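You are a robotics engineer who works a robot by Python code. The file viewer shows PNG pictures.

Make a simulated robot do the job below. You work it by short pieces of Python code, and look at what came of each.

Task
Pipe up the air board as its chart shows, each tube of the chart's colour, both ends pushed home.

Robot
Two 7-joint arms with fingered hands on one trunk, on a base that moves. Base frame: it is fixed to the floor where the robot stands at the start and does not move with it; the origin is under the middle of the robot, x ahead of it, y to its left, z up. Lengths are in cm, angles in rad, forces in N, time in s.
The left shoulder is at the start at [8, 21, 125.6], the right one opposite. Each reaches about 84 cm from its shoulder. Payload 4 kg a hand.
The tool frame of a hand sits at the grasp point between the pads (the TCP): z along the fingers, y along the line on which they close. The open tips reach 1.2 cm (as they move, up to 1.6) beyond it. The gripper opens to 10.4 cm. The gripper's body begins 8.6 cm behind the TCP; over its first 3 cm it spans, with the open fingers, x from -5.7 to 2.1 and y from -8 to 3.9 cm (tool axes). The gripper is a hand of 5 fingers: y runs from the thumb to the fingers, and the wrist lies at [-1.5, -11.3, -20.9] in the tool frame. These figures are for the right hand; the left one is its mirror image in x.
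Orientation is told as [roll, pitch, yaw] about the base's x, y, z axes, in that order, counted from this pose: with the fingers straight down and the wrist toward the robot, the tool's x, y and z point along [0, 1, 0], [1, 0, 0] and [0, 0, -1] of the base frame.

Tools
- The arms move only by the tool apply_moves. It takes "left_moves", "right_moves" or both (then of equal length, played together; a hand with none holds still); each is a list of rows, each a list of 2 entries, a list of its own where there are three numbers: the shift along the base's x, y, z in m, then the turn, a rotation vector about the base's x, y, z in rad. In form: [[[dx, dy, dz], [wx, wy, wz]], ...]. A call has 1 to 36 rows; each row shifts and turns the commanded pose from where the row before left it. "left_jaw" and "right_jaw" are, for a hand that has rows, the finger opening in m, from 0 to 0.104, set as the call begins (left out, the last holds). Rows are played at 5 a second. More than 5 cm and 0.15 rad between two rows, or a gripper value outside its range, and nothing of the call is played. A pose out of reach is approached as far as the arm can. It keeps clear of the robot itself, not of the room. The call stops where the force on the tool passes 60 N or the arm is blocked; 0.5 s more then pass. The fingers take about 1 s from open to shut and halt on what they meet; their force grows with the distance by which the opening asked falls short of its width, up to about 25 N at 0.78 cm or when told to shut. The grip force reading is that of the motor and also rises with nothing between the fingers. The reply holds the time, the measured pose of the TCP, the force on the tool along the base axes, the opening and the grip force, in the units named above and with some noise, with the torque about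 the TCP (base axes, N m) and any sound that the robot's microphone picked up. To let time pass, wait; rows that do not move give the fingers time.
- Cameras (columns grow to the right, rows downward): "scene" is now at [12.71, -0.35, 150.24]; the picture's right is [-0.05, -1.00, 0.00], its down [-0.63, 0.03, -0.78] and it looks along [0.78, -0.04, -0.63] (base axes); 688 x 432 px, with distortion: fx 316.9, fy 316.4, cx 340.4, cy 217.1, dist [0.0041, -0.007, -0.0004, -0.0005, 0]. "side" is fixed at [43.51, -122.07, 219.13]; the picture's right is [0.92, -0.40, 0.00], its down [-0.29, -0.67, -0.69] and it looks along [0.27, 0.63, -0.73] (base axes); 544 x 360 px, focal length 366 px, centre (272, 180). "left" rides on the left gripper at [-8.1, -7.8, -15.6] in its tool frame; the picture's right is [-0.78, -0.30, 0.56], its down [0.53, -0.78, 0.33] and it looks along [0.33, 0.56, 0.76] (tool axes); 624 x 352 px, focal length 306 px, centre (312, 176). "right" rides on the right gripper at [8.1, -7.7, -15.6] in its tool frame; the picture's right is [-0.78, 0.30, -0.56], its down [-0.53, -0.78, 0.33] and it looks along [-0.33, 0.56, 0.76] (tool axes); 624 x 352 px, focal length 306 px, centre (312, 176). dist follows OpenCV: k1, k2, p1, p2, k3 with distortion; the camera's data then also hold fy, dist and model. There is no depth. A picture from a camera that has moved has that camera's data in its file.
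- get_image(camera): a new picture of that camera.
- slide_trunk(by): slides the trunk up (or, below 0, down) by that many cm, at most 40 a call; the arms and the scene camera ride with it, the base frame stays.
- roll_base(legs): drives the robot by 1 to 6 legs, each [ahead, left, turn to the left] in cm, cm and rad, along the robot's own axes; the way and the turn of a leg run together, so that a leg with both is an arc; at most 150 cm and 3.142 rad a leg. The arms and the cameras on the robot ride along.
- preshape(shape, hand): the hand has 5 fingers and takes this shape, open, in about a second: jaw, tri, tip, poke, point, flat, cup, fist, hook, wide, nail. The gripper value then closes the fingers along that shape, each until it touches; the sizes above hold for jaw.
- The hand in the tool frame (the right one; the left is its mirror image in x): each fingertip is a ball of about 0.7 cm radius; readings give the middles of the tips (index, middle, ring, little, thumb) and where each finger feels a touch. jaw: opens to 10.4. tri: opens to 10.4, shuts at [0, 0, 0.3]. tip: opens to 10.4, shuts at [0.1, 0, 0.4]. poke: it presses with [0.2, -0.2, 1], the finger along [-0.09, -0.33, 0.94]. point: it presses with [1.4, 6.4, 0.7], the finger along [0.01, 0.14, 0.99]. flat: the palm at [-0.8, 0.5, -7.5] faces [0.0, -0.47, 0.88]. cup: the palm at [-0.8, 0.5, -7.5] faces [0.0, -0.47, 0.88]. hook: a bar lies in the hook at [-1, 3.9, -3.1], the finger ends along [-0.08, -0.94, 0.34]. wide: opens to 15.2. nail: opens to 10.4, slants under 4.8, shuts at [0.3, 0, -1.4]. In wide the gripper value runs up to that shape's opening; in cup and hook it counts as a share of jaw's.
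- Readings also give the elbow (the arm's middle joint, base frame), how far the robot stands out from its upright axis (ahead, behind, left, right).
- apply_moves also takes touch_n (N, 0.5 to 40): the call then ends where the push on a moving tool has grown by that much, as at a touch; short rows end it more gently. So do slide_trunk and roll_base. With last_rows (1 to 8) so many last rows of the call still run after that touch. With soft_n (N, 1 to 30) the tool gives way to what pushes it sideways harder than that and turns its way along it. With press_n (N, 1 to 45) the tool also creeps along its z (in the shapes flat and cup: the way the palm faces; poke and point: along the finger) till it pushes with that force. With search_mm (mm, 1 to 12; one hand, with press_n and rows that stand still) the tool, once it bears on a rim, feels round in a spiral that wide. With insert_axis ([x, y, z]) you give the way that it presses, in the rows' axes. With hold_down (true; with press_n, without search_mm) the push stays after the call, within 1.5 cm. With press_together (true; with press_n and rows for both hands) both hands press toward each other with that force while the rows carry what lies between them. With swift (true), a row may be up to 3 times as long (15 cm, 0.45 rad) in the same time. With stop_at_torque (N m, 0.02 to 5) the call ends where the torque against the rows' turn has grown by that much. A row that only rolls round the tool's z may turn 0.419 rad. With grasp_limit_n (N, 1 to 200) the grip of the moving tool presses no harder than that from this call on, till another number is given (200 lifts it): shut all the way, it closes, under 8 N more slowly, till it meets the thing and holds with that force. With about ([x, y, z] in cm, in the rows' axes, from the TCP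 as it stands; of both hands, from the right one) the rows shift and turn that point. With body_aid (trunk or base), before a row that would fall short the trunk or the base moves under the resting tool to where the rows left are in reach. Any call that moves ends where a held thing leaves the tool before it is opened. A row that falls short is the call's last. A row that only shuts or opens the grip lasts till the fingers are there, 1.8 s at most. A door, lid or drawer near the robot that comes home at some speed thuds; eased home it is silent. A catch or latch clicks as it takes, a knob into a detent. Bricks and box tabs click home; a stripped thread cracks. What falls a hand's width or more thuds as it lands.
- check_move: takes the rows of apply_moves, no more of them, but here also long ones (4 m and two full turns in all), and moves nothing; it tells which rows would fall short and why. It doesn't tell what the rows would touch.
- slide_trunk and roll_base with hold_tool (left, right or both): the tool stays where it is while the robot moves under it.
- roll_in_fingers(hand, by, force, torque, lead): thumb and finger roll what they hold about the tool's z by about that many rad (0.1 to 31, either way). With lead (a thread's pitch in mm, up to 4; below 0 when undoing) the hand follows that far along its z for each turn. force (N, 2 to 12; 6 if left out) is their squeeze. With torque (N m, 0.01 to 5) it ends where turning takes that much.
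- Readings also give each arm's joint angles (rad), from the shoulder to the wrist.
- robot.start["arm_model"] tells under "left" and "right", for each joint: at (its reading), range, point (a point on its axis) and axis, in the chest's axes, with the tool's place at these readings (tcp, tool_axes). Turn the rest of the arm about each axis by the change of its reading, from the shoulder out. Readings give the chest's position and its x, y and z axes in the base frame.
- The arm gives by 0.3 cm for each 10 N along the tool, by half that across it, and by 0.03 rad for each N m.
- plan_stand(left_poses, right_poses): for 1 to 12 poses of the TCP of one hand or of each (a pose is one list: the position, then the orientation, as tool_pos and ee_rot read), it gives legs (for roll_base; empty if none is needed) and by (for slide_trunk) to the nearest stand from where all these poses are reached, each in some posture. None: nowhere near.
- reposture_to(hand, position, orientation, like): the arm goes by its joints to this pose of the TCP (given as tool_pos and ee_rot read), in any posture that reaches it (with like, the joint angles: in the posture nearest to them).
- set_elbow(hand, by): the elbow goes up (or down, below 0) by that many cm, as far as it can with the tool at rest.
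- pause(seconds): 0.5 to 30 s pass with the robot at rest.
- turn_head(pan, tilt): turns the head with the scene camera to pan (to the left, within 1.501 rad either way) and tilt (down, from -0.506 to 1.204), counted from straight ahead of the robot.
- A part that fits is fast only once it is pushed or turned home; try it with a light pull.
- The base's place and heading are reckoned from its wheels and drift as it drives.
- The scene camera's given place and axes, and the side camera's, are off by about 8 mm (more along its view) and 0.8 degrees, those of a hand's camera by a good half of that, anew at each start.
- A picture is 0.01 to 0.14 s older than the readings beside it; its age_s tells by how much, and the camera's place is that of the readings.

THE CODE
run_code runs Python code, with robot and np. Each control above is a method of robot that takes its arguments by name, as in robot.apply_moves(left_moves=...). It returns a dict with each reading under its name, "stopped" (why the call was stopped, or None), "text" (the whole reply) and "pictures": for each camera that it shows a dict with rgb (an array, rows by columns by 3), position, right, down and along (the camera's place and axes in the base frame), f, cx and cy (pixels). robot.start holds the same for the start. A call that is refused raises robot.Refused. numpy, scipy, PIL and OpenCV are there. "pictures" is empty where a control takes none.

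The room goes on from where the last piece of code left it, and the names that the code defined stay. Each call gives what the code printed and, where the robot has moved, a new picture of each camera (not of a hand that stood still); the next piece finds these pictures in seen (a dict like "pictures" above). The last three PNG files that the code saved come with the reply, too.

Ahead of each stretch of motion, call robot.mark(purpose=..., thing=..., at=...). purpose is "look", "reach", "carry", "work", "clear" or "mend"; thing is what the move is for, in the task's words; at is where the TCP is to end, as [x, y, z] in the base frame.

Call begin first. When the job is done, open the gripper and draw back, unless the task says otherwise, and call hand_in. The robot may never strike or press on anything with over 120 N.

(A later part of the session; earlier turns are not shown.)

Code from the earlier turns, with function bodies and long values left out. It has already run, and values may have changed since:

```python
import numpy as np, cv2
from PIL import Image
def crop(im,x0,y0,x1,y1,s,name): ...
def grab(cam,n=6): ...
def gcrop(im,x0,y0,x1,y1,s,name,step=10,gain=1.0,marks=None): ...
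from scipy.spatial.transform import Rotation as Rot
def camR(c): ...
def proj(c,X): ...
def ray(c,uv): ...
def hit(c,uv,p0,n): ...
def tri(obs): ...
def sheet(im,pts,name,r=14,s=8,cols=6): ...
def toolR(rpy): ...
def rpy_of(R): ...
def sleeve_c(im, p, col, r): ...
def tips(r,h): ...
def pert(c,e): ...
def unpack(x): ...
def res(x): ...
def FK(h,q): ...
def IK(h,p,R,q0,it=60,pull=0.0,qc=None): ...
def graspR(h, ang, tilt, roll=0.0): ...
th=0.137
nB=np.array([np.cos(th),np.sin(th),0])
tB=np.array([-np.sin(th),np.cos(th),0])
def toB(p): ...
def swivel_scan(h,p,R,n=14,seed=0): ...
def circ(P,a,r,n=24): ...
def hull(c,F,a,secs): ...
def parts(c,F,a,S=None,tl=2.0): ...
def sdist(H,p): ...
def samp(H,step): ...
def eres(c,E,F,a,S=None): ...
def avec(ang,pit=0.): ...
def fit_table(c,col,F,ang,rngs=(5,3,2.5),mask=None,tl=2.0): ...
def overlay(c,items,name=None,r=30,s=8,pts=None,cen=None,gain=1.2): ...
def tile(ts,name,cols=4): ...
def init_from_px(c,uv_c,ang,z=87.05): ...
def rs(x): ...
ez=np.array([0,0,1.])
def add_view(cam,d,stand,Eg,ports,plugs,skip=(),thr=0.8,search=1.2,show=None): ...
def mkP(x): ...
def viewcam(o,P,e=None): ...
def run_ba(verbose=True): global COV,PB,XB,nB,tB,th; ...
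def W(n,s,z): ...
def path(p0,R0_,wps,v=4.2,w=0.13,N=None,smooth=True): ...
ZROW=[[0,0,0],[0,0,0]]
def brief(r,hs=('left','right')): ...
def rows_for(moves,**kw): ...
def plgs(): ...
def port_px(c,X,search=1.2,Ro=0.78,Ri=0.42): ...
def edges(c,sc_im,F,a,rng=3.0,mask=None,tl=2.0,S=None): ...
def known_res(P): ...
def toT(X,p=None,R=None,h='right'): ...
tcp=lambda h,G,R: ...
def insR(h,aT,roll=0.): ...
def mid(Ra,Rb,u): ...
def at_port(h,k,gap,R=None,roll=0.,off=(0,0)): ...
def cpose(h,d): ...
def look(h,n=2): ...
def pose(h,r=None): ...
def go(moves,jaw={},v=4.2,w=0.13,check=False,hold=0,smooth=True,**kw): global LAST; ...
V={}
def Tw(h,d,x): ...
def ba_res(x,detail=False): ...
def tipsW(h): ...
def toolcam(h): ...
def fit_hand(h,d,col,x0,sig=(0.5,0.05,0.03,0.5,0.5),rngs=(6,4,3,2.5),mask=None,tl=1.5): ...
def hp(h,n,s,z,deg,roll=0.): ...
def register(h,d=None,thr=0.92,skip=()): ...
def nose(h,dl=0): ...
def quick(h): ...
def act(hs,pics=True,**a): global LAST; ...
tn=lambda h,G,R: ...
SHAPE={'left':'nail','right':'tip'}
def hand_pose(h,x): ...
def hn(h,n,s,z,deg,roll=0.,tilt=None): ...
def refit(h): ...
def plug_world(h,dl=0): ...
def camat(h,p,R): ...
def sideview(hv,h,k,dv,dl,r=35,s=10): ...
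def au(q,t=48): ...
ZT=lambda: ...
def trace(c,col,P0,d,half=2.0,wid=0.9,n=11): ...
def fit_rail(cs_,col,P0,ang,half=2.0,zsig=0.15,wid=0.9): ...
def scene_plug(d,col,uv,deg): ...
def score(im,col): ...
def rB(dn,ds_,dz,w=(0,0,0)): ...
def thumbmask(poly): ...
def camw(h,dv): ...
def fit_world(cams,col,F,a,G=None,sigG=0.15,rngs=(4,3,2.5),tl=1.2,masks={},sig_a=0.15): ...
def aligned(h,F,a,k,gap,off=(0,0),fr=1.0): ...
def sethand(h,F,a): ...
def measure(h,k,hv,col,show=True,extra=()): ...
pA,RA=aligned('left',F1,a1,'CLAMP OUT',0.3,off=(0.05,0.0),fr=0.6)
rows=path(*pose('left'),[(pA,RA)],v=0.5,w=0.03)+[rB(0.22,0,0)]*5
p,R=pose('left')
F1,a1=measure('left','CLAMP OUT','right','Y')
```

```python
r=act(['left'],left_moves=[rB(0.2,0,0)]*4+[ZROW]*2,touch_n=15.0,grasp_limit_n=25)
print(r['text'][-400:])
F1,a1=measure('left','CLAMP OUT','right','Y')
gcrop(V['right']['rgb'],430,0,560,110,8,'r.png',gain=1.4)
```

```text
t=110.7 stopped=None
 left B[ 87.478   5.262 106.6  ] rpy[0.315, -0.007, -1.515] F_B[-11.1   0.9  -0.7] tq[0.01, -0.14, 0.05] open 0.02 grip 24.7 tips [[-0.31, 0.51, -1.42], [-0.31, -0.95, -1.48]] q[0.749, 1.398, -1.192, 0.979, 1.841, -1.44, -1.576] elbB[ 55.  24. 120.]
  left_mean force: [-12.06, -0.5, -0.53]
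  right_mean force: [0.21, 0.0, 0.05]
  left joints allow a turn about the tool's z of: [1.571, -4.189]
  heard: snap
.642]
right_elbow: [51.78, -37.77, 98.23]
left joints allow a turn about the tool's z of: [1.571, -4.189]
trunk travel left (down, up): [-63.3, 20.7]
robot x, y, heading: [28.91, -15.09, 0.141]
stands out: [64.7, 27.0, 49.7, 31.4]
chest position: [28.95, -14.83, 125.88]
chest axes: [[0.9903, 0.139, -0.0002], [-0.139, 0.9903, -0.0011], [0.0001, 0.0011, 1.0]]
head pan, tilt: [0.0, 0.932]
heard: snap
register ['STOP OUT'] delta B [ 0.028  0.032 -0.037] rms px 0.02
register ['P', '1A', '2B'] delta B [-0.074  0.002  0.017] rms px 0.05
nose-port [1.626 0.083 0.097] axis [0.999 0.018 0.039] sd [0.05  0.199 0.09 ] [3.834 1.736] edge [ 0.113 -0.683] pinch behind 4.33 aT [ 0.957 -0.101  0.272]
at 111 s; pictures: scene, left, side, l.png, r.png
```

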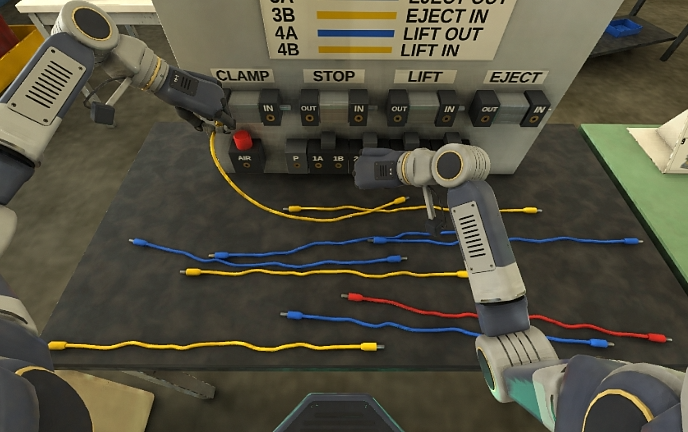

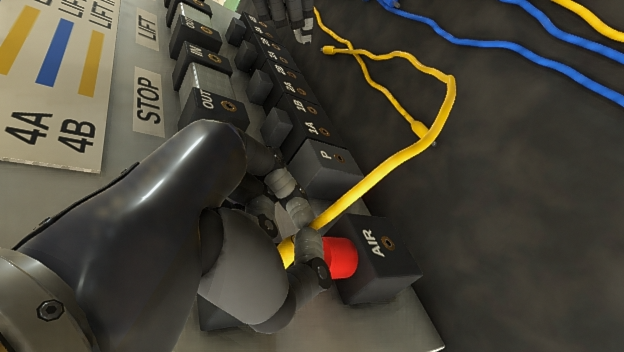

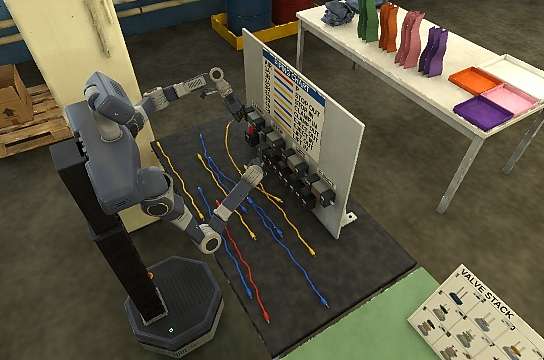

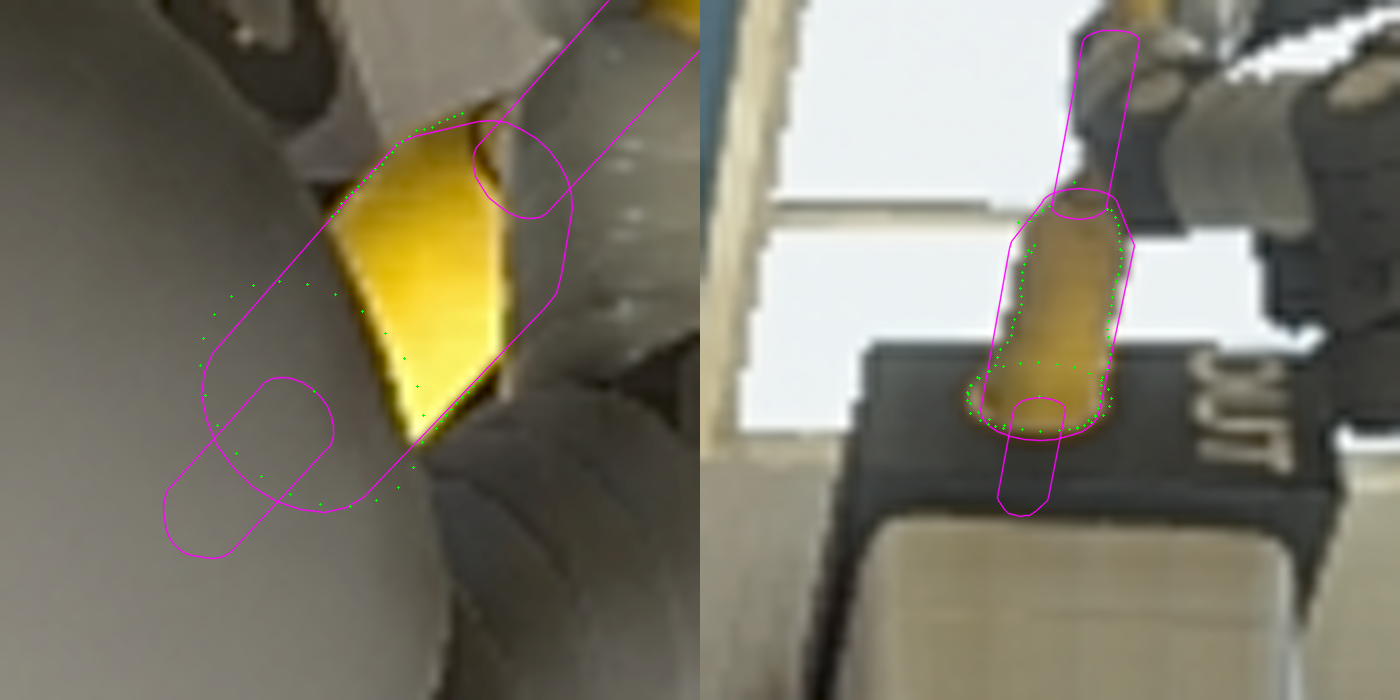

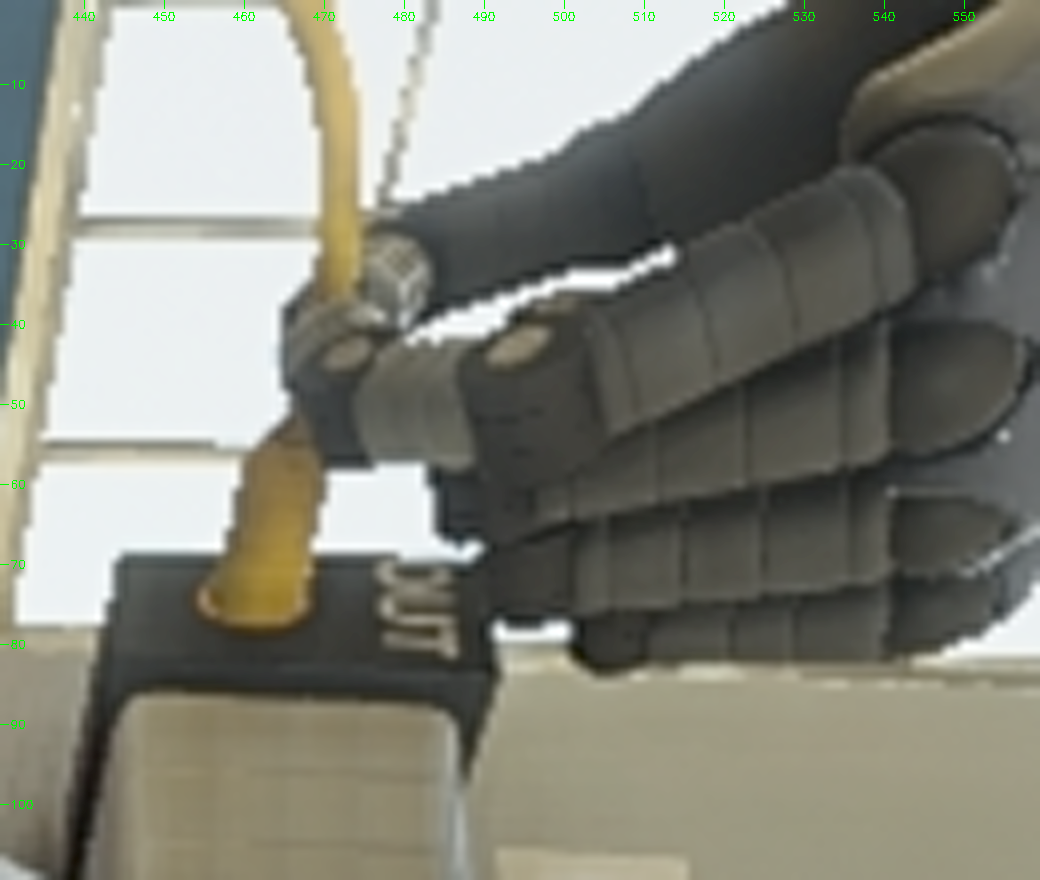

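```python
p,R=pose('left')
robot.mark(purpose='work',thing='yellow tube in CLAMP OUT, light pull',at=(p-nB*0.35).round(1).tolist())
r=act(['left'],left_moves=[rB(-0.35,0,0),rB(-0.25,0,0),ZROW,ZROW])
F1,a1=measure('left','CLAMP OUT','right','Y')
```

```text
t=111.6 stopped=None
 left B[ 87.203   5.311 106.43 ] rpy[0.317, -0.007, -1.513] F_B[-3.1  0.5 -0.8] tq[-0.01, -0.04, -0.02] open 0.01 grip 25.0 tips [[-0.31, 0.51, -1.42], [-0.31, -0.95, -1.48]] q[0.77, 1.391, -1.189, 1.014, 1.836, -1.436, -1.56] elbB[ 54.  24. 120.]
  left_mean force: [-3.89, -0.03, -0.53]
  right_mean force: [-0.02, 0.13, -0.28]
  left joints allow a turn about the tool's z of: [1.571, -4.189]
register ['STOP OUT', 'AIR'] delta B [-0.051  0.061  0.058] rms px 0.11
register ['CLAMP IN', 'P', '1A', '2B'] delta B [-0.112  0.112 -0.021] rms px 0.04
nose-port [1.487 0.035 0.115] axis [ 1.    -0.001  0.028] sd [0.059 0.174 0.078] [3.133 1.426] edge [-0.002 -0.82 ] pinch behind 4.45 aT [ 0.955 -0.079  0.286]
at 112 s; pictures: scene, side, l.png
```

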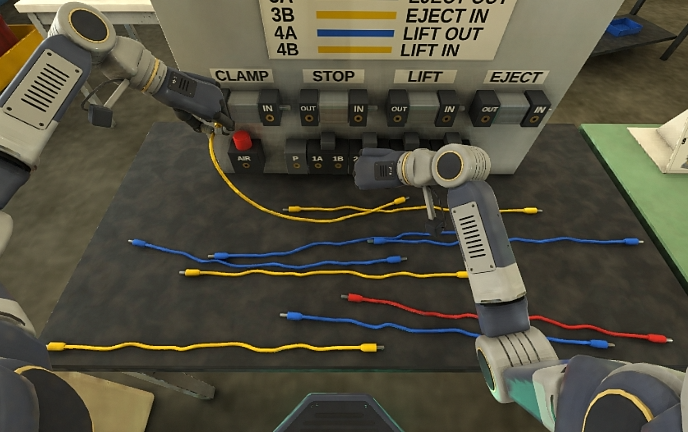

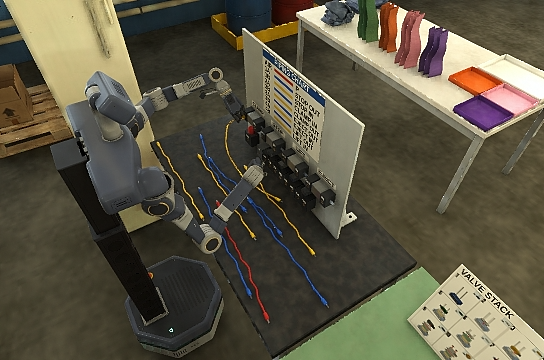

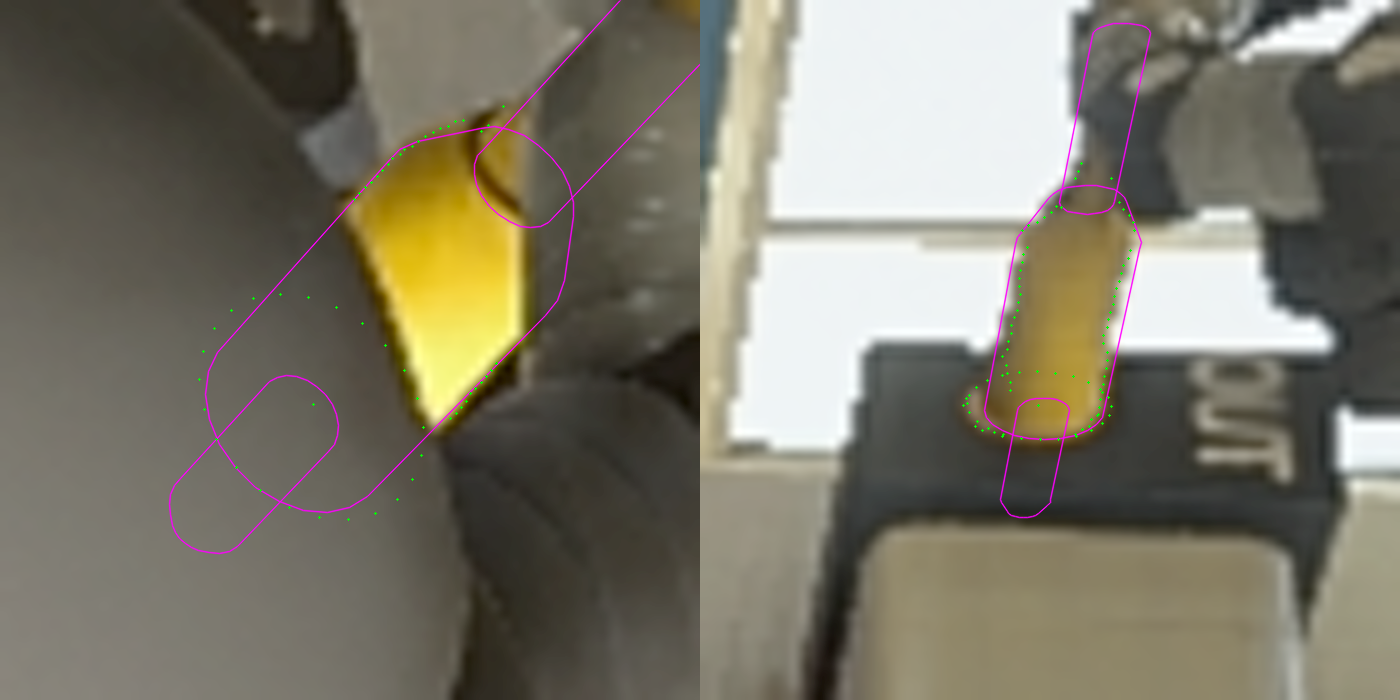

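```python
r=act(['left'],left_moves=[rB(-0.35,0,0),rB(-0.3,0,0),ZROW,ZROW])
F1,a1=measure('left','CLAMP OUT','right','Y')
```

```text
t=112.5 stopped=None
 left B[ 86.994   5.411 106.47 ] rpy[0.321, -0.005, -1.511] F_B[ 6.5  1.1 -0.5] tq[-0.05, 0.04, 0.04] open 0.01 grip 25.2 tips [[-0.36, 0.51, -1.39], [-0.31, -0.95, -1.48]] q[0.785, 1.386, -1.189, 1.045, 1.831, -1.433, -1.548] elbB[ 54.  24. 120.]
  left_mean force: [4.69, 1.18, -0.02]
  right_mean force: [0.04, -0.38, 0.15]
  left joints allow a turn about the tool's z of: [1.571, -4.189]
register ['STOP OUT', 'AIR'] delta B [-0.162 -0.036 -0.017] rms px 0.2
register ['CLAMP IN', 'P', '1A', '2B'] delta B [-0.01   0.123  0.108] rms px 0.24
nose-port [ 1.515 -0.021  0.014] axis [ 1.    -0.01   0.019] sd [0.045 0.185 0.079] [3.236 1.464] edge [ 0.078 -0.72 ] pinch behind 4.76 aT [ 0.952 -0.069  0.299]
at 113 s; pictures: scene, side, l.png
```

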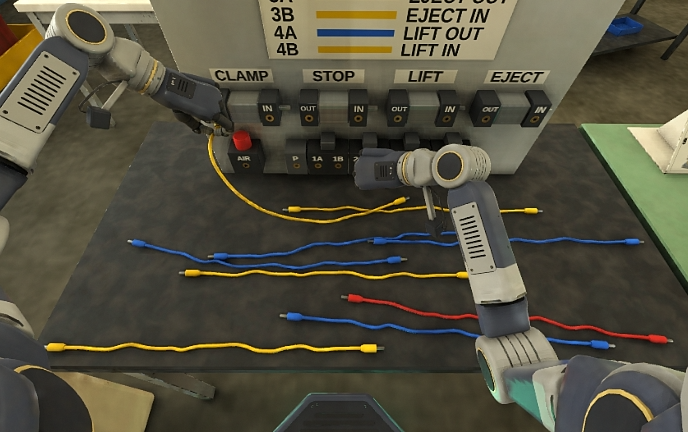

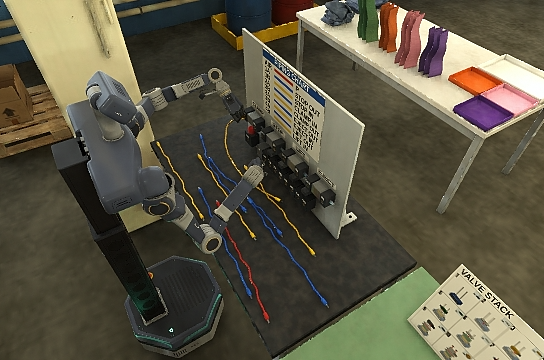

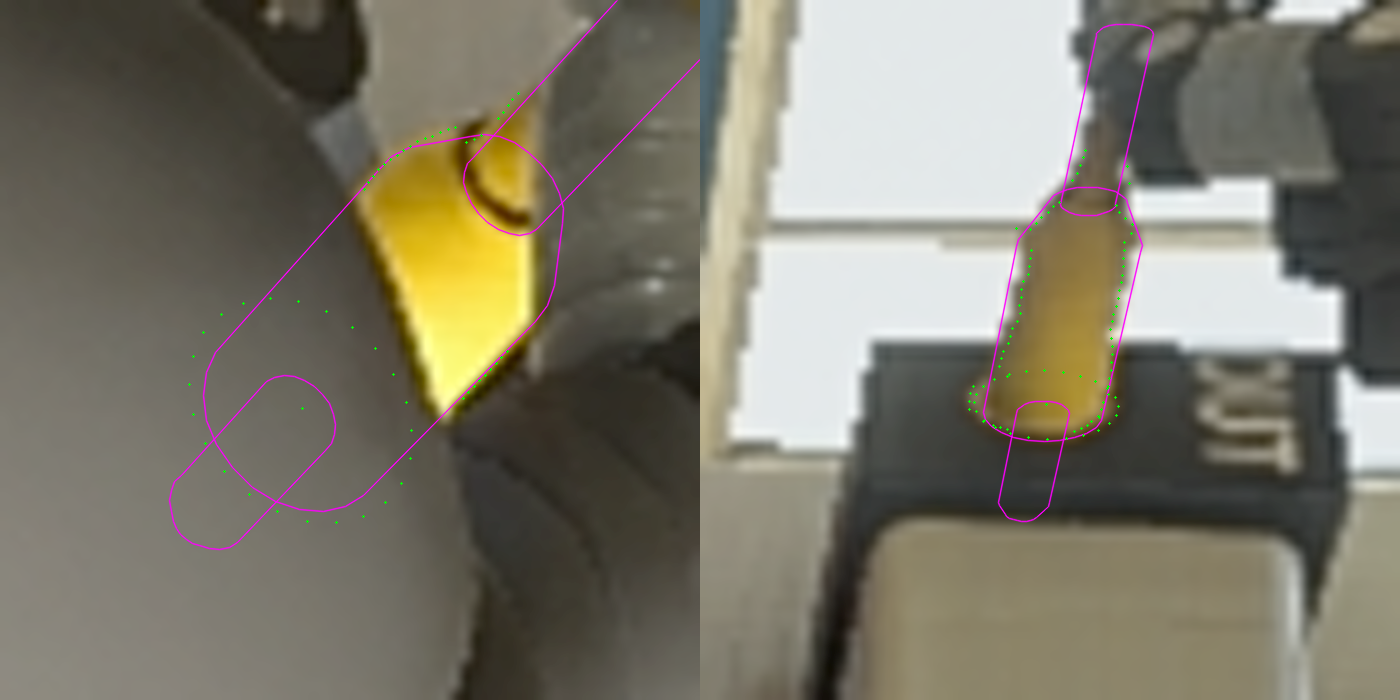

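```python
DONE={'CLAMP OUT':'Y'}
V['right']=look('right',4);V['scene']=grab('scene',6);V['left']=look('left',3)
c=camw('right',register('right')[0])
Image.fromarray(cv2.resize(V['right']['rgb'],None,fx=2,fy=2,interpolation=cv2.INTER_CUBIC)).save('r.png')
def topview(c,n0,n1,s0,s1,k=10,z=86.45,name=None,gain=1.3,step=5):
    ss=np.arange(s1,s0,-1/k);nn=np.arange(n1,n0,-1/k);S_,N_=np.meshgrid(ss,nn)
    P=N_[...,None]*nB+S_[...,None]*tB+z*ez;uv=proj(c,P.reshape(-1,3)).reshape(*S_.shape,2).astype(np.float32)
    uv[((P-c['position'])@c['along'])<1]=-10
    a=cv2.remap(c['rgb'],uv[...,0],uv[...,1],cv2.INTER_CUBIC);a=np.ascontiguousarray(np.clip(255*(a/255.)**(1/gain),0,255).astype(np.uint8))
    for s in np.arange(np.ceil(s0/step)*step,s1,step):
        X=int((s1-s)*k);cv2.line(a,(X,0),(X,8),(0,255,0),1);cv2.putText(a,'%d'%s,(X-10,20),cv2.FONT_HERSHEY_SIMPLEX,0.4,(0,255,0),1)
        for n in np.arange(np.ceil(n0/step)*step,n1,step): cv2.circle(a,(X,int((n1-n)*k)),1,(0,255,0),-1)
    for n in np.arange(np.ceil(n0/step)*step,n1,step):
        Y=int((n1-n)*k);cv2.line(a,(0,Y),(8,Y),(0,255,0),1);cv2.putText(a,'%d'%n,(10,Y+4),cv2.FONT_HERSHEY_SIMPLEX,0.4,(0,255,0),1)
    if name: Image.fromarray(a).save(name)
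    return a
topview(pert(V['scene'],PB['E']['scene']),46,94,-92,40,k=13,name='s.png')
topview(c,72,92,-38,-14,k=36,name='l.png',step=2,z=86.6);
```

```text
register ['CLAMP IN', 'P', '1A', '2B'] delta B [-0.01   0.124  0.108] rms px 0.24
at 113 s; pictures: r.png, s.png, l.png
```

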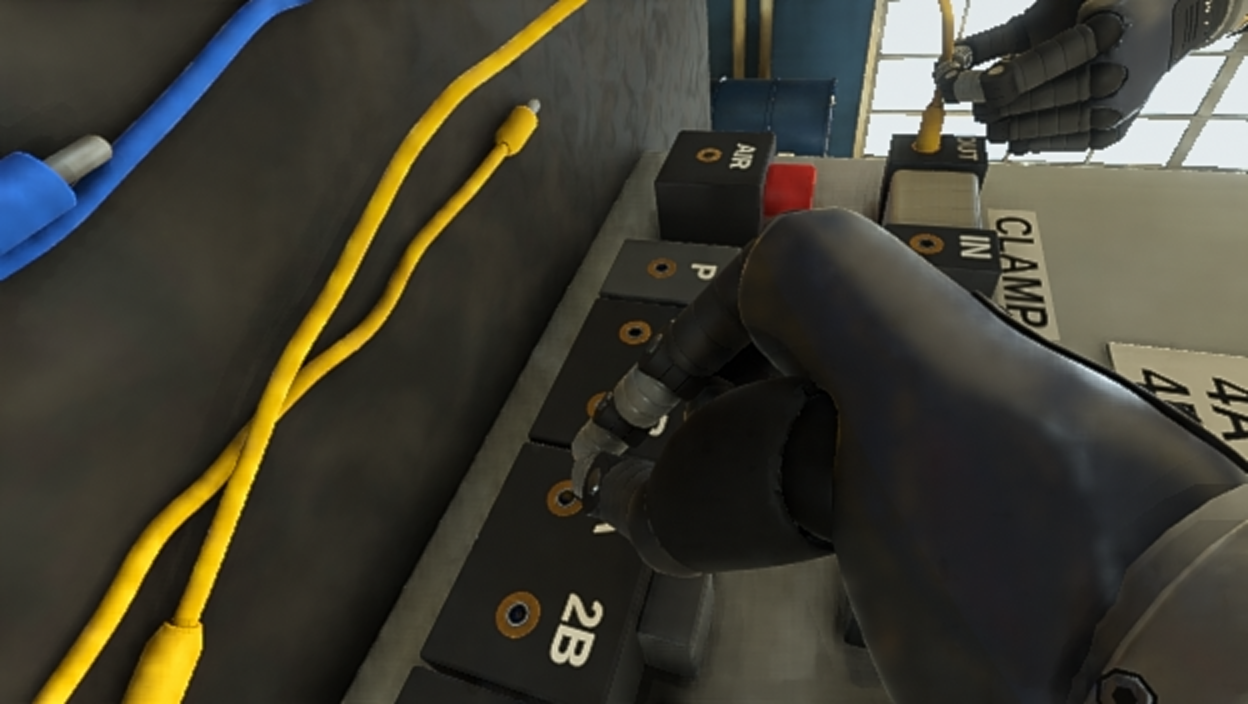

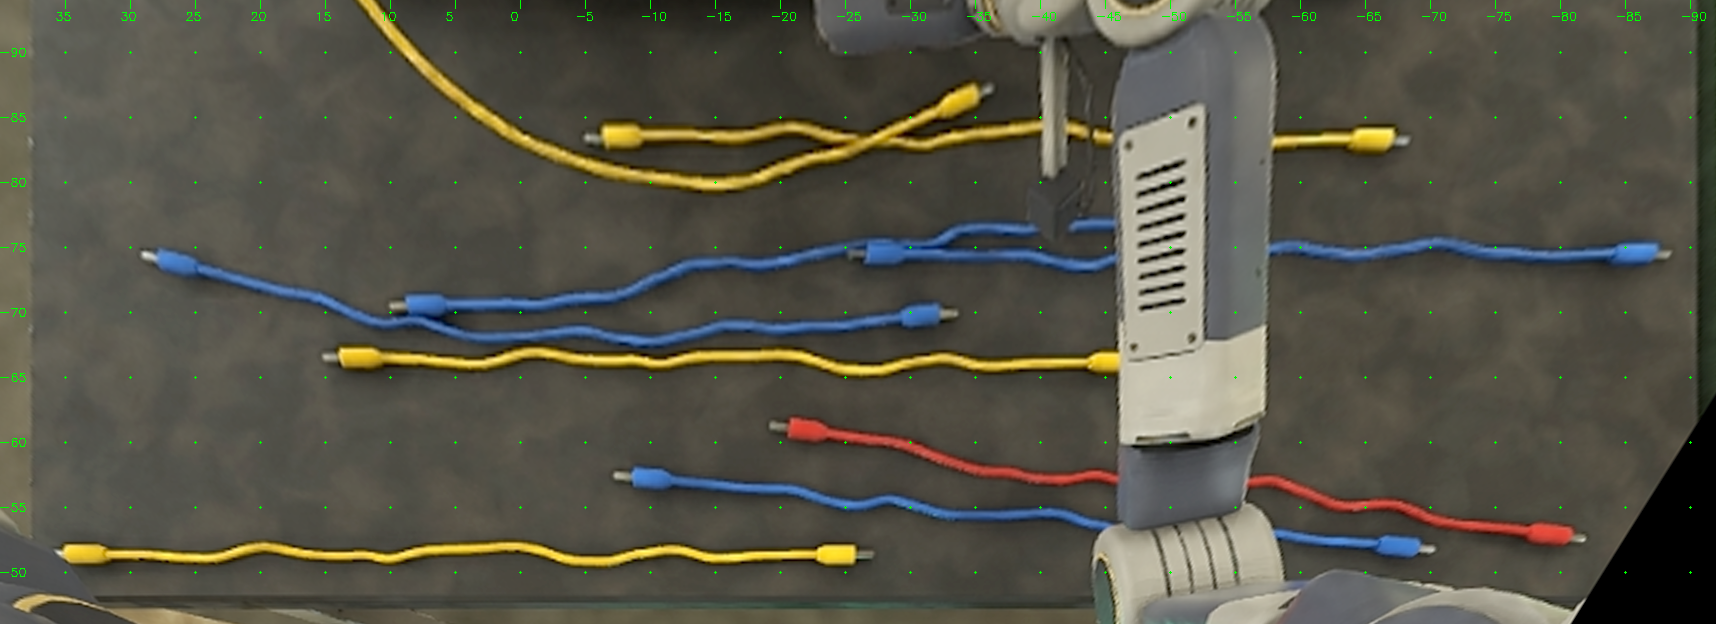

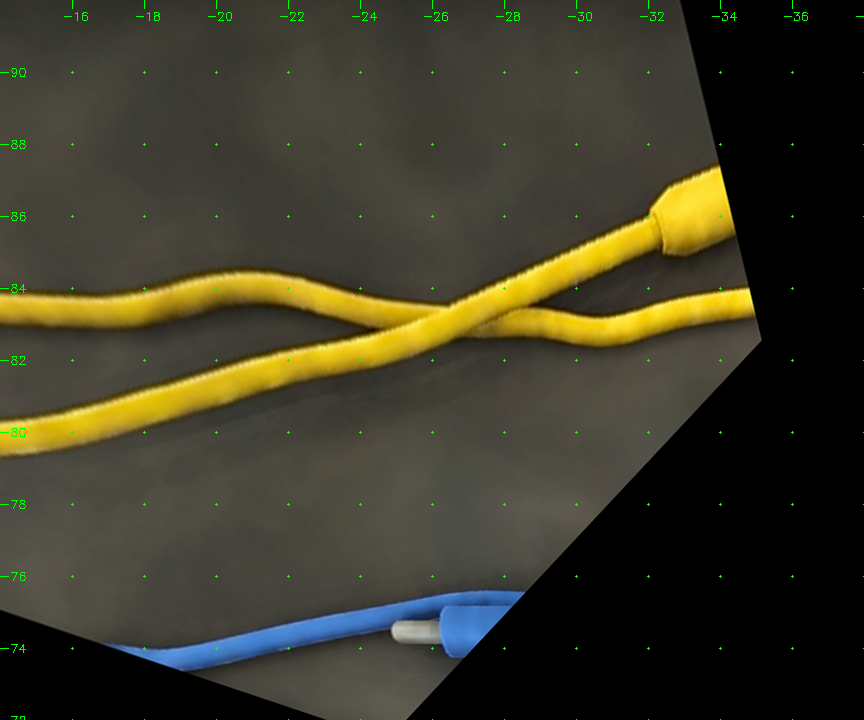

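```python
HS=np.array([[0.35,0.7,-1.35,0.7],[0.5,2.2,-1.9,0.85],[0.8,3.3,-4.2,1.0],[1.0,3.0,-7,1.0],[1.2,2.6,-9.8,1.3],
[-0.9,1.3,-3.6,0.85],[-0.9,3.1,-4.6,1.0],[-2.7,1.1,-4.5,0.85],[-2.8,2.9,-5.3,1.0],[-4.0,0.8,-5.4,0.8],[-4.5,2.4,-6.2,0.9],[-4.6,2.1,-8.6,0.9],[-4.6,1.8,-11,1.2],[-1.8,2.6,-10,1.3],
[0.28,-1.0,-1.5,0.7],[0.3,-3.0,-2.8,0.95],[0.3,-4.5,-6.5,1.5],[0,-5.3,-10,2.5],[-1.8,-2.5,-13,3.8],[-1.5,-7,-17,3.6],[-1.5,-11.3,-20.9,4.5],[8.3,-8.4,-16.6,2.3],[4.5,-8.5,-17,1.1]])
def spheres(h,p,R):
    X=HS[:,:3]*([1,1,1] if h=='right' else [-1,1,1]);return p+X@R.T,HS[:,3]
def drawS(c,h,p,R,box,s):
    x0,y0,x1,y1=box;a=gcrop(c['rgb'],*box,s,None,gain=1.6,step=0)
    for X,r in zip(*spheres(h,p,R)):
        uv=proj(c,X)[0];d=(X-c['position'])@c['along']
        if d>3: cv2.circle(a,(int((uv[0]-x0+.5)*s),int((uv[1]-y0+.5)*s)),int(r*c['f']/d*s),(255,0,255),1,cv2.LINE_AA)
    return a
p,R=pose('left')
Image.fromarray(drawS(c,'left',p,R,(440,0,624,110),7)).save('r.png')
Image.fromarray(drawS(pert(V['scene'],PB['E']['scene']),'left',p,R,(60,20,260,170),7)).save('s.png')
Image.fromarray(drawS(camw('left',0),'left',p,R,(100,100,380,352),4)).save('l.png')
```

```text
at 113 s; pictures: r.png, s.png, l.png
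```

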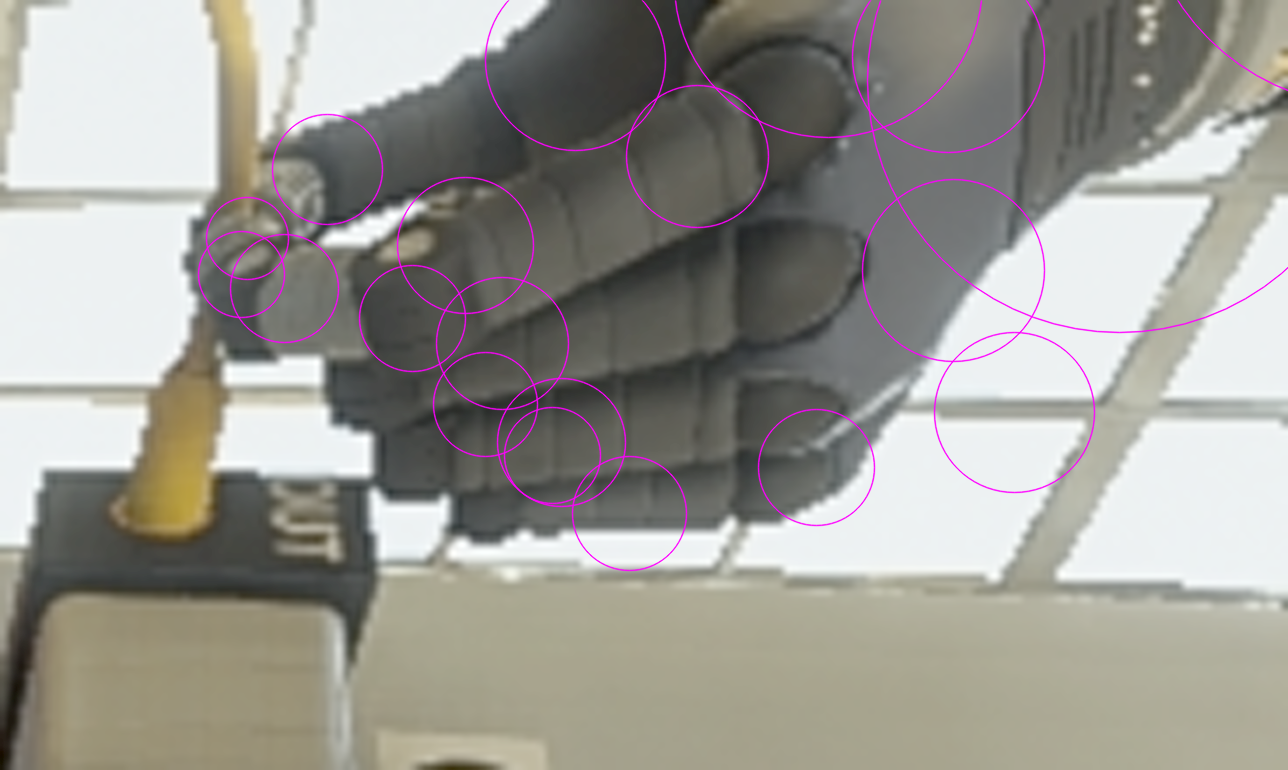

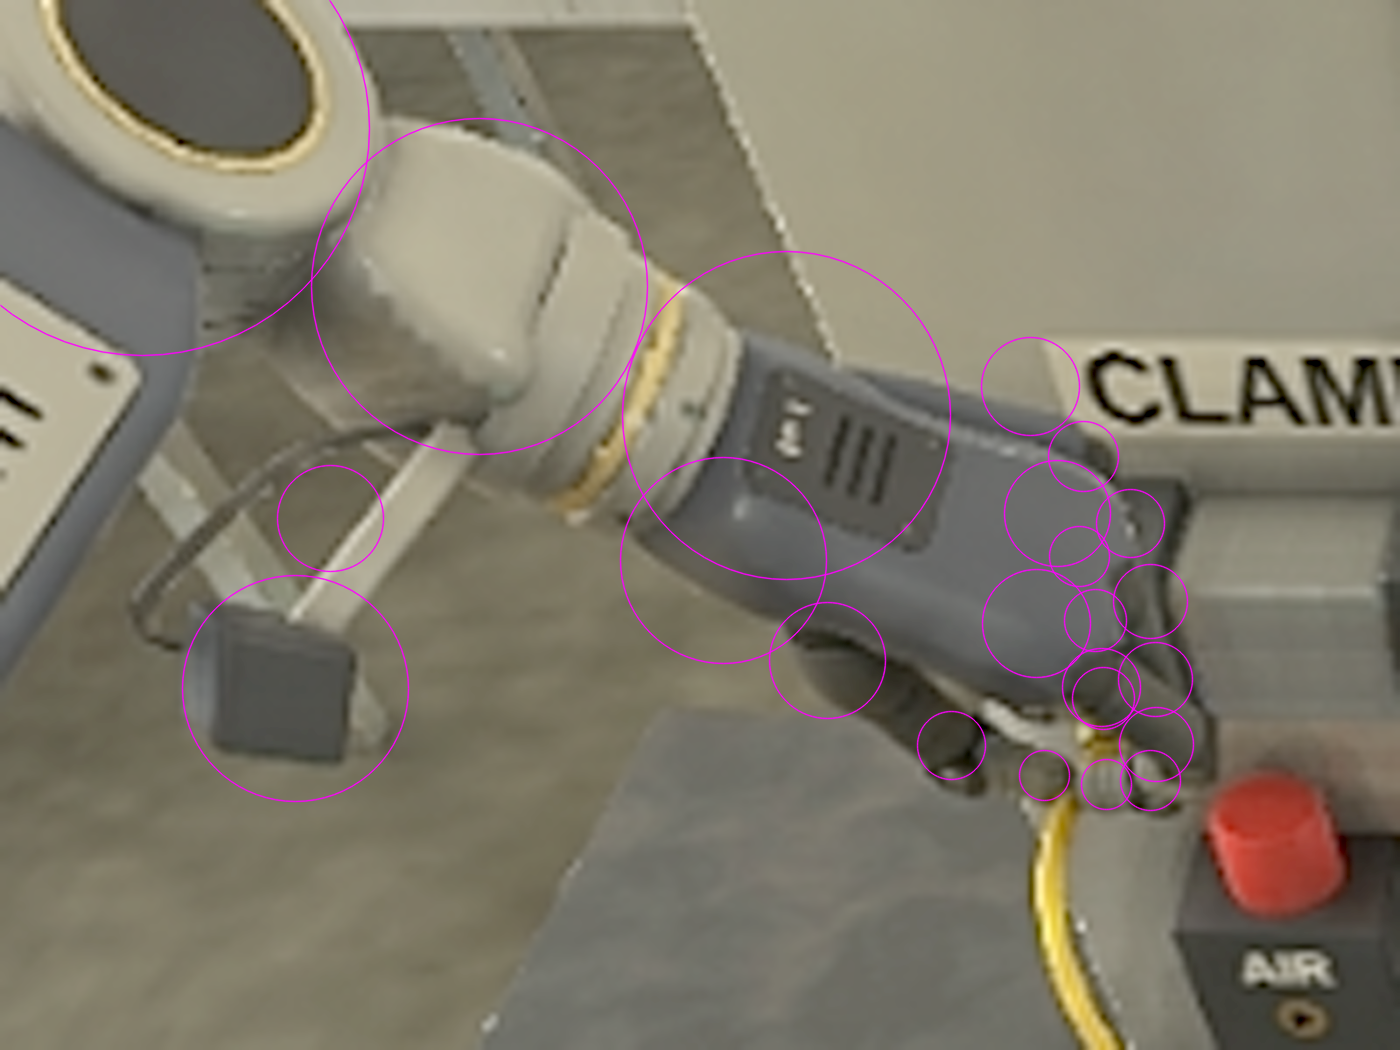

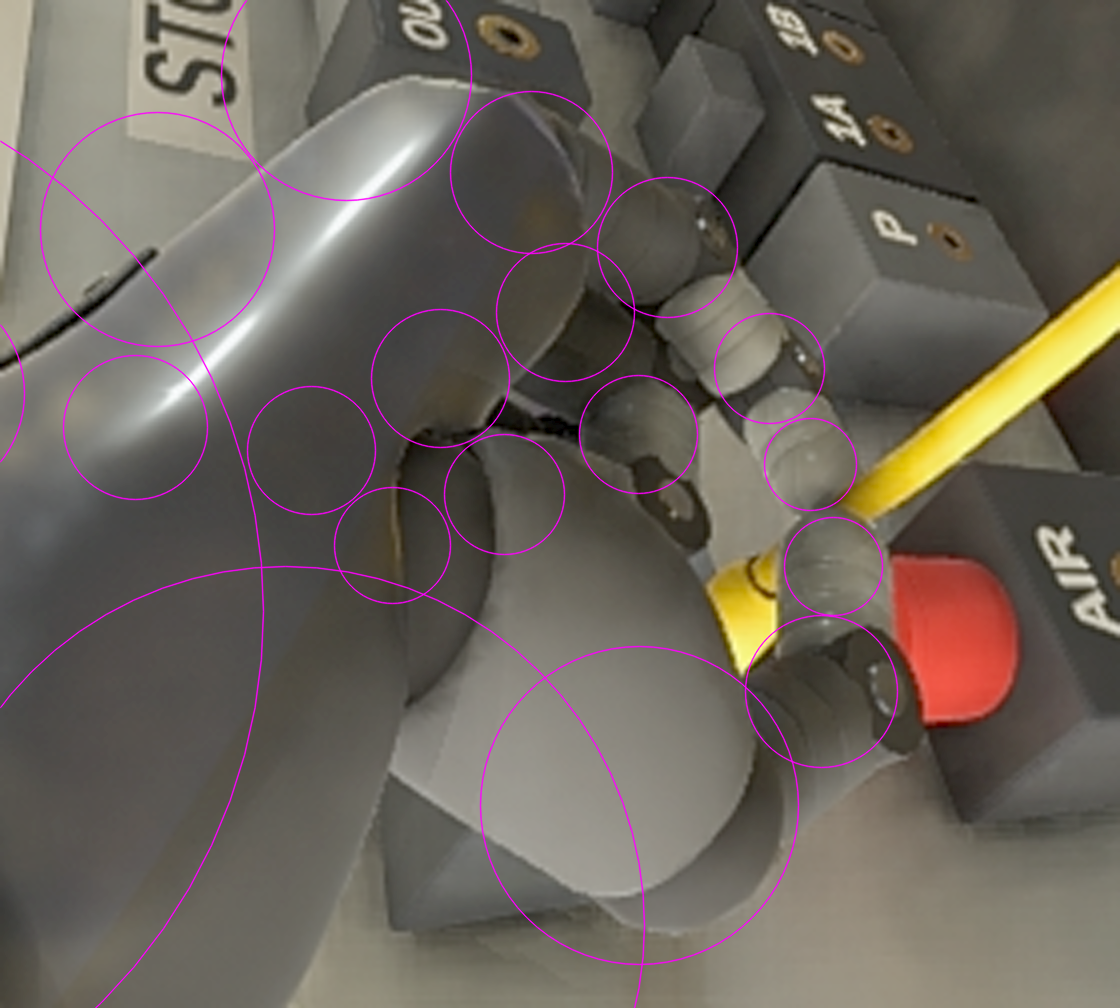

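```python
HS=np.array([[0.35,0.7,-1.35,0.7],[0.5,2.0,-1.75,0.8],[0.8,3.2,-3.6,0.95],[0.9,2.8,-5.7,0.95],[1.0,2.3,-7.8,1.25],
[-0.9,0.9,-3.4,0.8],[-0.9,3.0,-3.5,0.95],[-1,2.8,-5.7,0.95],[-1,2.5,-8,1.25],[-2.7,0.7,-4.0,0.8],[-2.8,2.7,-4.1,0.9],[-2.9,2.4,-6.2,0.9],[-2.9,2.1,-8.3,1.2],[-4.0,0.3,-4.9,0.75],[-4.2,2.1,-4.9,0.8],[-4.4,1.9,-6.7,0.85],[-4.5,1.6,-8.6,1.1],
[0.28,-1.0,-1.5,0.7],[0.3,-3.0,-2.8,0.95],[0.3,-3.8,-4.5,1.0],[0.3,-4.5,-6.2,1.2],[0,-4,-8.5,2.1],[-0.3,-1,-10.3,2.4],[-3.2,-1,-10.3,2.4],[-1.5,-4.2,-13,2.9],[-1.5,-7.3,-16.5,3.1],[-1.5,-11.3,-20.9,3.9],[8.3,-8.4,-16.6,1.9],[4.5,-8.0,-16.5,0.8]])
SHAPE['right']='nail';TK=np.radians(25);BACK=4.45
BOX=[(90.8,96,-49.7,-6.1,91.2,98.4),(90.8,96,0.4,6.4,91.2,98.4),(91.3,95.3,1.6,5.2,98.4,101.5),(91.8,96,-47,-14,98.4,100.4),(90.8,96,-60.8,7.6,105.8,111.1),(95.8,100,-68,16,86,160),(48,120,-200,38,70,86.05)]
def clear(h,p,R,skip=()):
    X,r=spheres(h,p,R);Xb=X@np.array([nB,tB,ez]).T;o=[]
    for b in BOX:
        lo=np.array(b[::2]);hi=np.array(b[1::2]);d=np.linalg.norm(np.maximum(np.maximum(lo-Xb,Xb-hi),0),axis=1)-r;o.append(d.min())
    for k in DONE:
        if k in skip: continue
        P=PB['ports'][k];o.append(min((np.linalg.norm(X-(P-nB*t),axis=1)-r-0.69).min() for t in(0.5,1.5,2.2)))
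    return np.array(o)
def hh(pl,Rl,pr,Rr):
    A,ra=spheres('left',pl,Rl);B,rb=spheres('right',pr,Rr);return (np.linalg.norm(A[:,None]-B[None],axis=2)-ra[:,None]-rb[None]).min()
def sim(moves,**kw):
    rows=rows_for(moves,**kw);P={h:list(pose(h)) for h in('left','right')};n=len(list(rows.values())[0]);m={h:[] for h in rows};g=[]
    for i in range(n):
        for h in rows:
            P[h]=[P[h][0]+np.array(rows[h][i][0])*100,Rot.from_rotvec(rows[h][i][1]).as_matrix()@P[h][1]];m[h].append(clear(h,*P[h]))
        g.append(hh(*P['left'],*P['right']))
    for h in rows:
        M=np.array(m[h]);print(h,'clear board %.1f table %.1f plugs %.1f'%(M[:,:6].min(),M[:,6].min(),M[:,7:].min() if M.shape[1]>7 else 99),end='; ')
    print('hands %.1f'%min(g));go(moves,check=True,**kw)
pl,Rl=pose('left')
wl=[(pl+nB*0.3,Rl),(pl+ez*2.5-nB*0.8,Rl),(pl+ez*3.5-nB*5+tB*1,Rl)]
pr,Rr=pose('right');ph,Rh=hn('right',84.0,-30.6,91.5,-67,tilt=25)
wr=[(pr-nB*1.5-tB*1,mid(Rr,Rh,0.3)),(ph+ez*2-nB*0.8,mid(Rr,Rh,0.85)),(ph,Rh)]
sim({'left':wl,'right':wr})
print(clear('right',*hn('right',84.7,-30.6,87.1,-67,tilt=25)))
```

```text
left clear board 1.1 table 20.9 plugs 0.8; right clear board 2.6 table 4.6 plugs 27.2; hands 24.1
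11 rows: every row is in reach
[ 1.939 26.11  27.977  4.603  9.232  6.911  0.223 30.431]
at 113 s; pictures: scene, side
```

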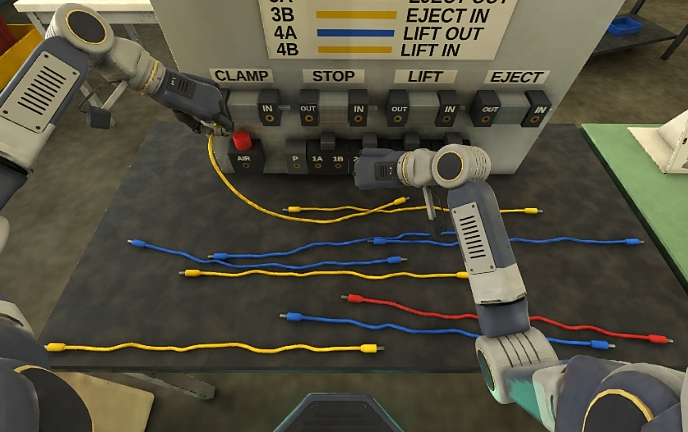

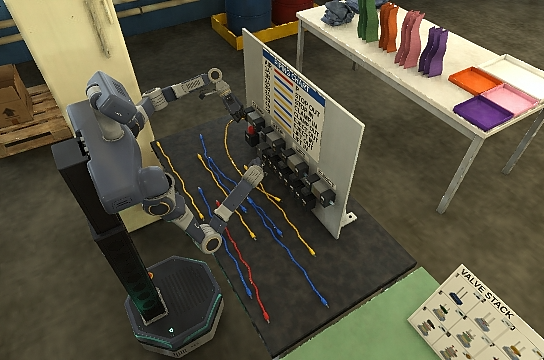

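```python
robot.mark(purpose='reach',thing='yellow tube, right end',at=ph.round(1).tolist())
LAST=robot.preshape(shape='nail',hand='right');quick('right')
rr=path(*pose('right'),wr);n=len(rr)
rl=[rB(0.3,0,0),ZROW]+path(pl,Rl,[(pl+ez*2.5-nB*0.8,Rl),(pl+ez*3.5-nB*5+tB*1,Rl)],N=n-2)
r=act(['left','right'],left_moves=rl,right_moves=rr,left_jaw=0.018,right_jaw=0.013)
V['right']=look('right',3);c=camw('right',register('right')[0])
topview(c,78,92,-40,-22,k=45,name='l.png',step=2,z=86.8);
```

```text
t=116.1 stopped=None
 left B[ 81.944   6.119 109.94 ] rpy[0.317, -0.004, -1.514] F_B[0.5 0.1 0.3] tq[0.0, -0.03, -0.03] open 1.90 grip 0.0 tips [[-0.31, 1.58, -1.38], [-0.27, -1.71, -1.44]] q[0.934, 1.419, -1.171, 1.271, 1.881, -1.478, -1.428] elbB[ 51.  27. 120.]
 right B[ 84.316 -31.404  90.39 ] rpy[-0.441, 0.0, 0.535] F_B[ 0.3  0.9 -0.3] tq[-0.02, 0.0, 0.03] open 1.30 grip 0.1 tips [[0.21, 1.32, -1.3], [0.26, -1.41, -1.43]] q[0.002, 0.452, -0.403, 1.511, -0.202, -1.262, -0.126] elbB[ 46. -41.  98.]
  left joints allow a turn about the tool's z of: [1.92, -3.84]
  right joints allow a turn about the tool's z of: [2.269, -2.269]
register ['2A', '4B'] delta B [ 0.029 -0.061  0.093] rms px 0.18
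at 116 s; pictures: scene, right, left, side, l.png
```

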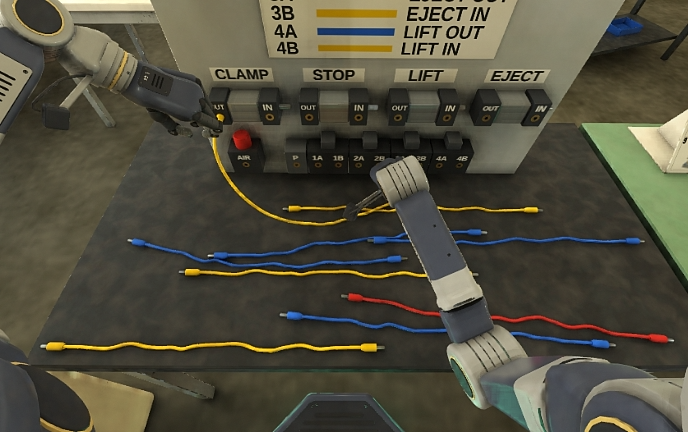

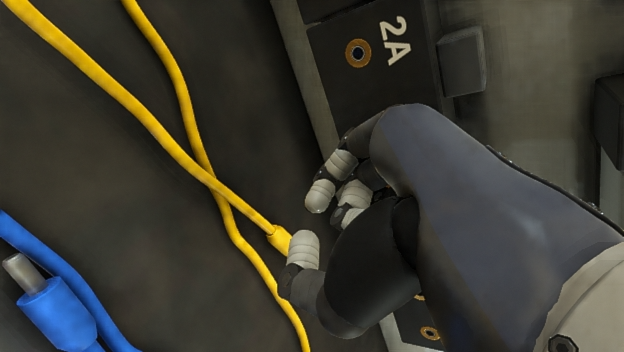

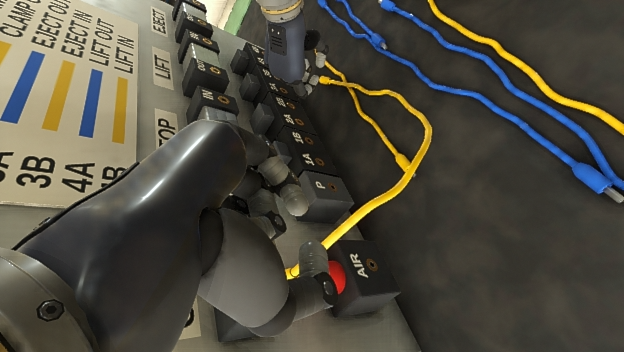

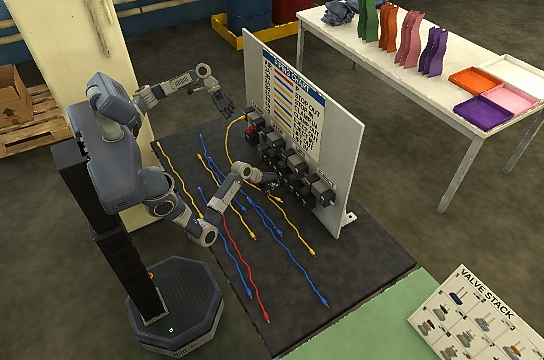

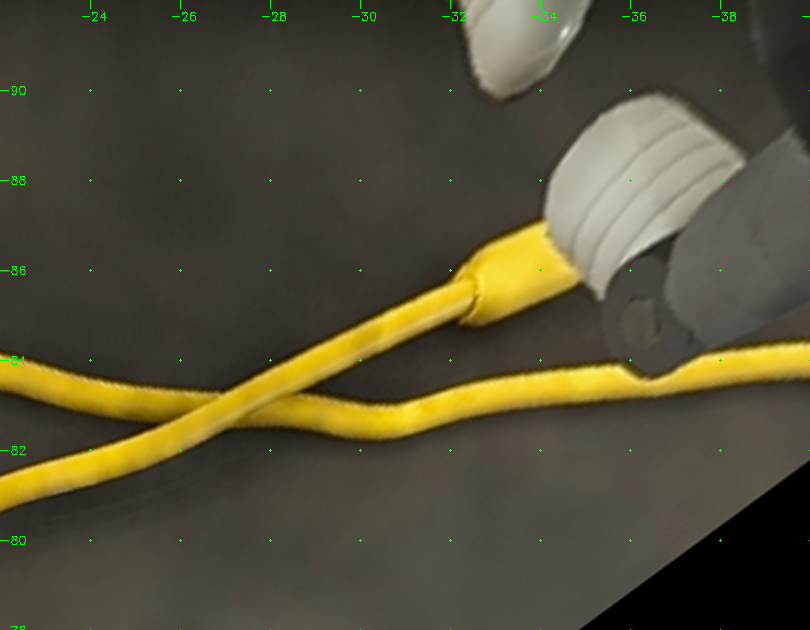

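```python
V['left']=look('left',3)
mRo=thumbmask([(284,262),(288,238),(295,228),(310,227),(321,236),(322,275),(335,345),(270,345),(275,275)])
cams={'right':c,'left':camw('left',register('left')[0])}
a0=avec(th+np.radians(-66));F0=W(85.35,-32.35,86.8)+a0*2.72
F,a,E,sdn,sda,eb=fit_world(cams,'Y',F0,a0,None,masks={'right':mRo},tl=2.5,rngs=(3,2.5,2))
print(toB(F),toB(a),sdn,sda,eb,'neck',toB(F-a*BACK))
tile([overlay(cams[q],[(F,a)],r=35,s=10,pts=E[q][:,:2],gain=1.4) for q in cams],'l.png')
```

```text
register ['AIR'] delta B [-0.032 -0.09   0.008] rms px 0.03
[ 86.68  -34.87   86.631] [ 0.417 -0.908 -0.026] [0.074 0.087 0.136] [1.309 2.515] [ 0.094 -0.229] neck [ 84.823 -30.828  86.745]
at 116 s; pictures: l.png
```

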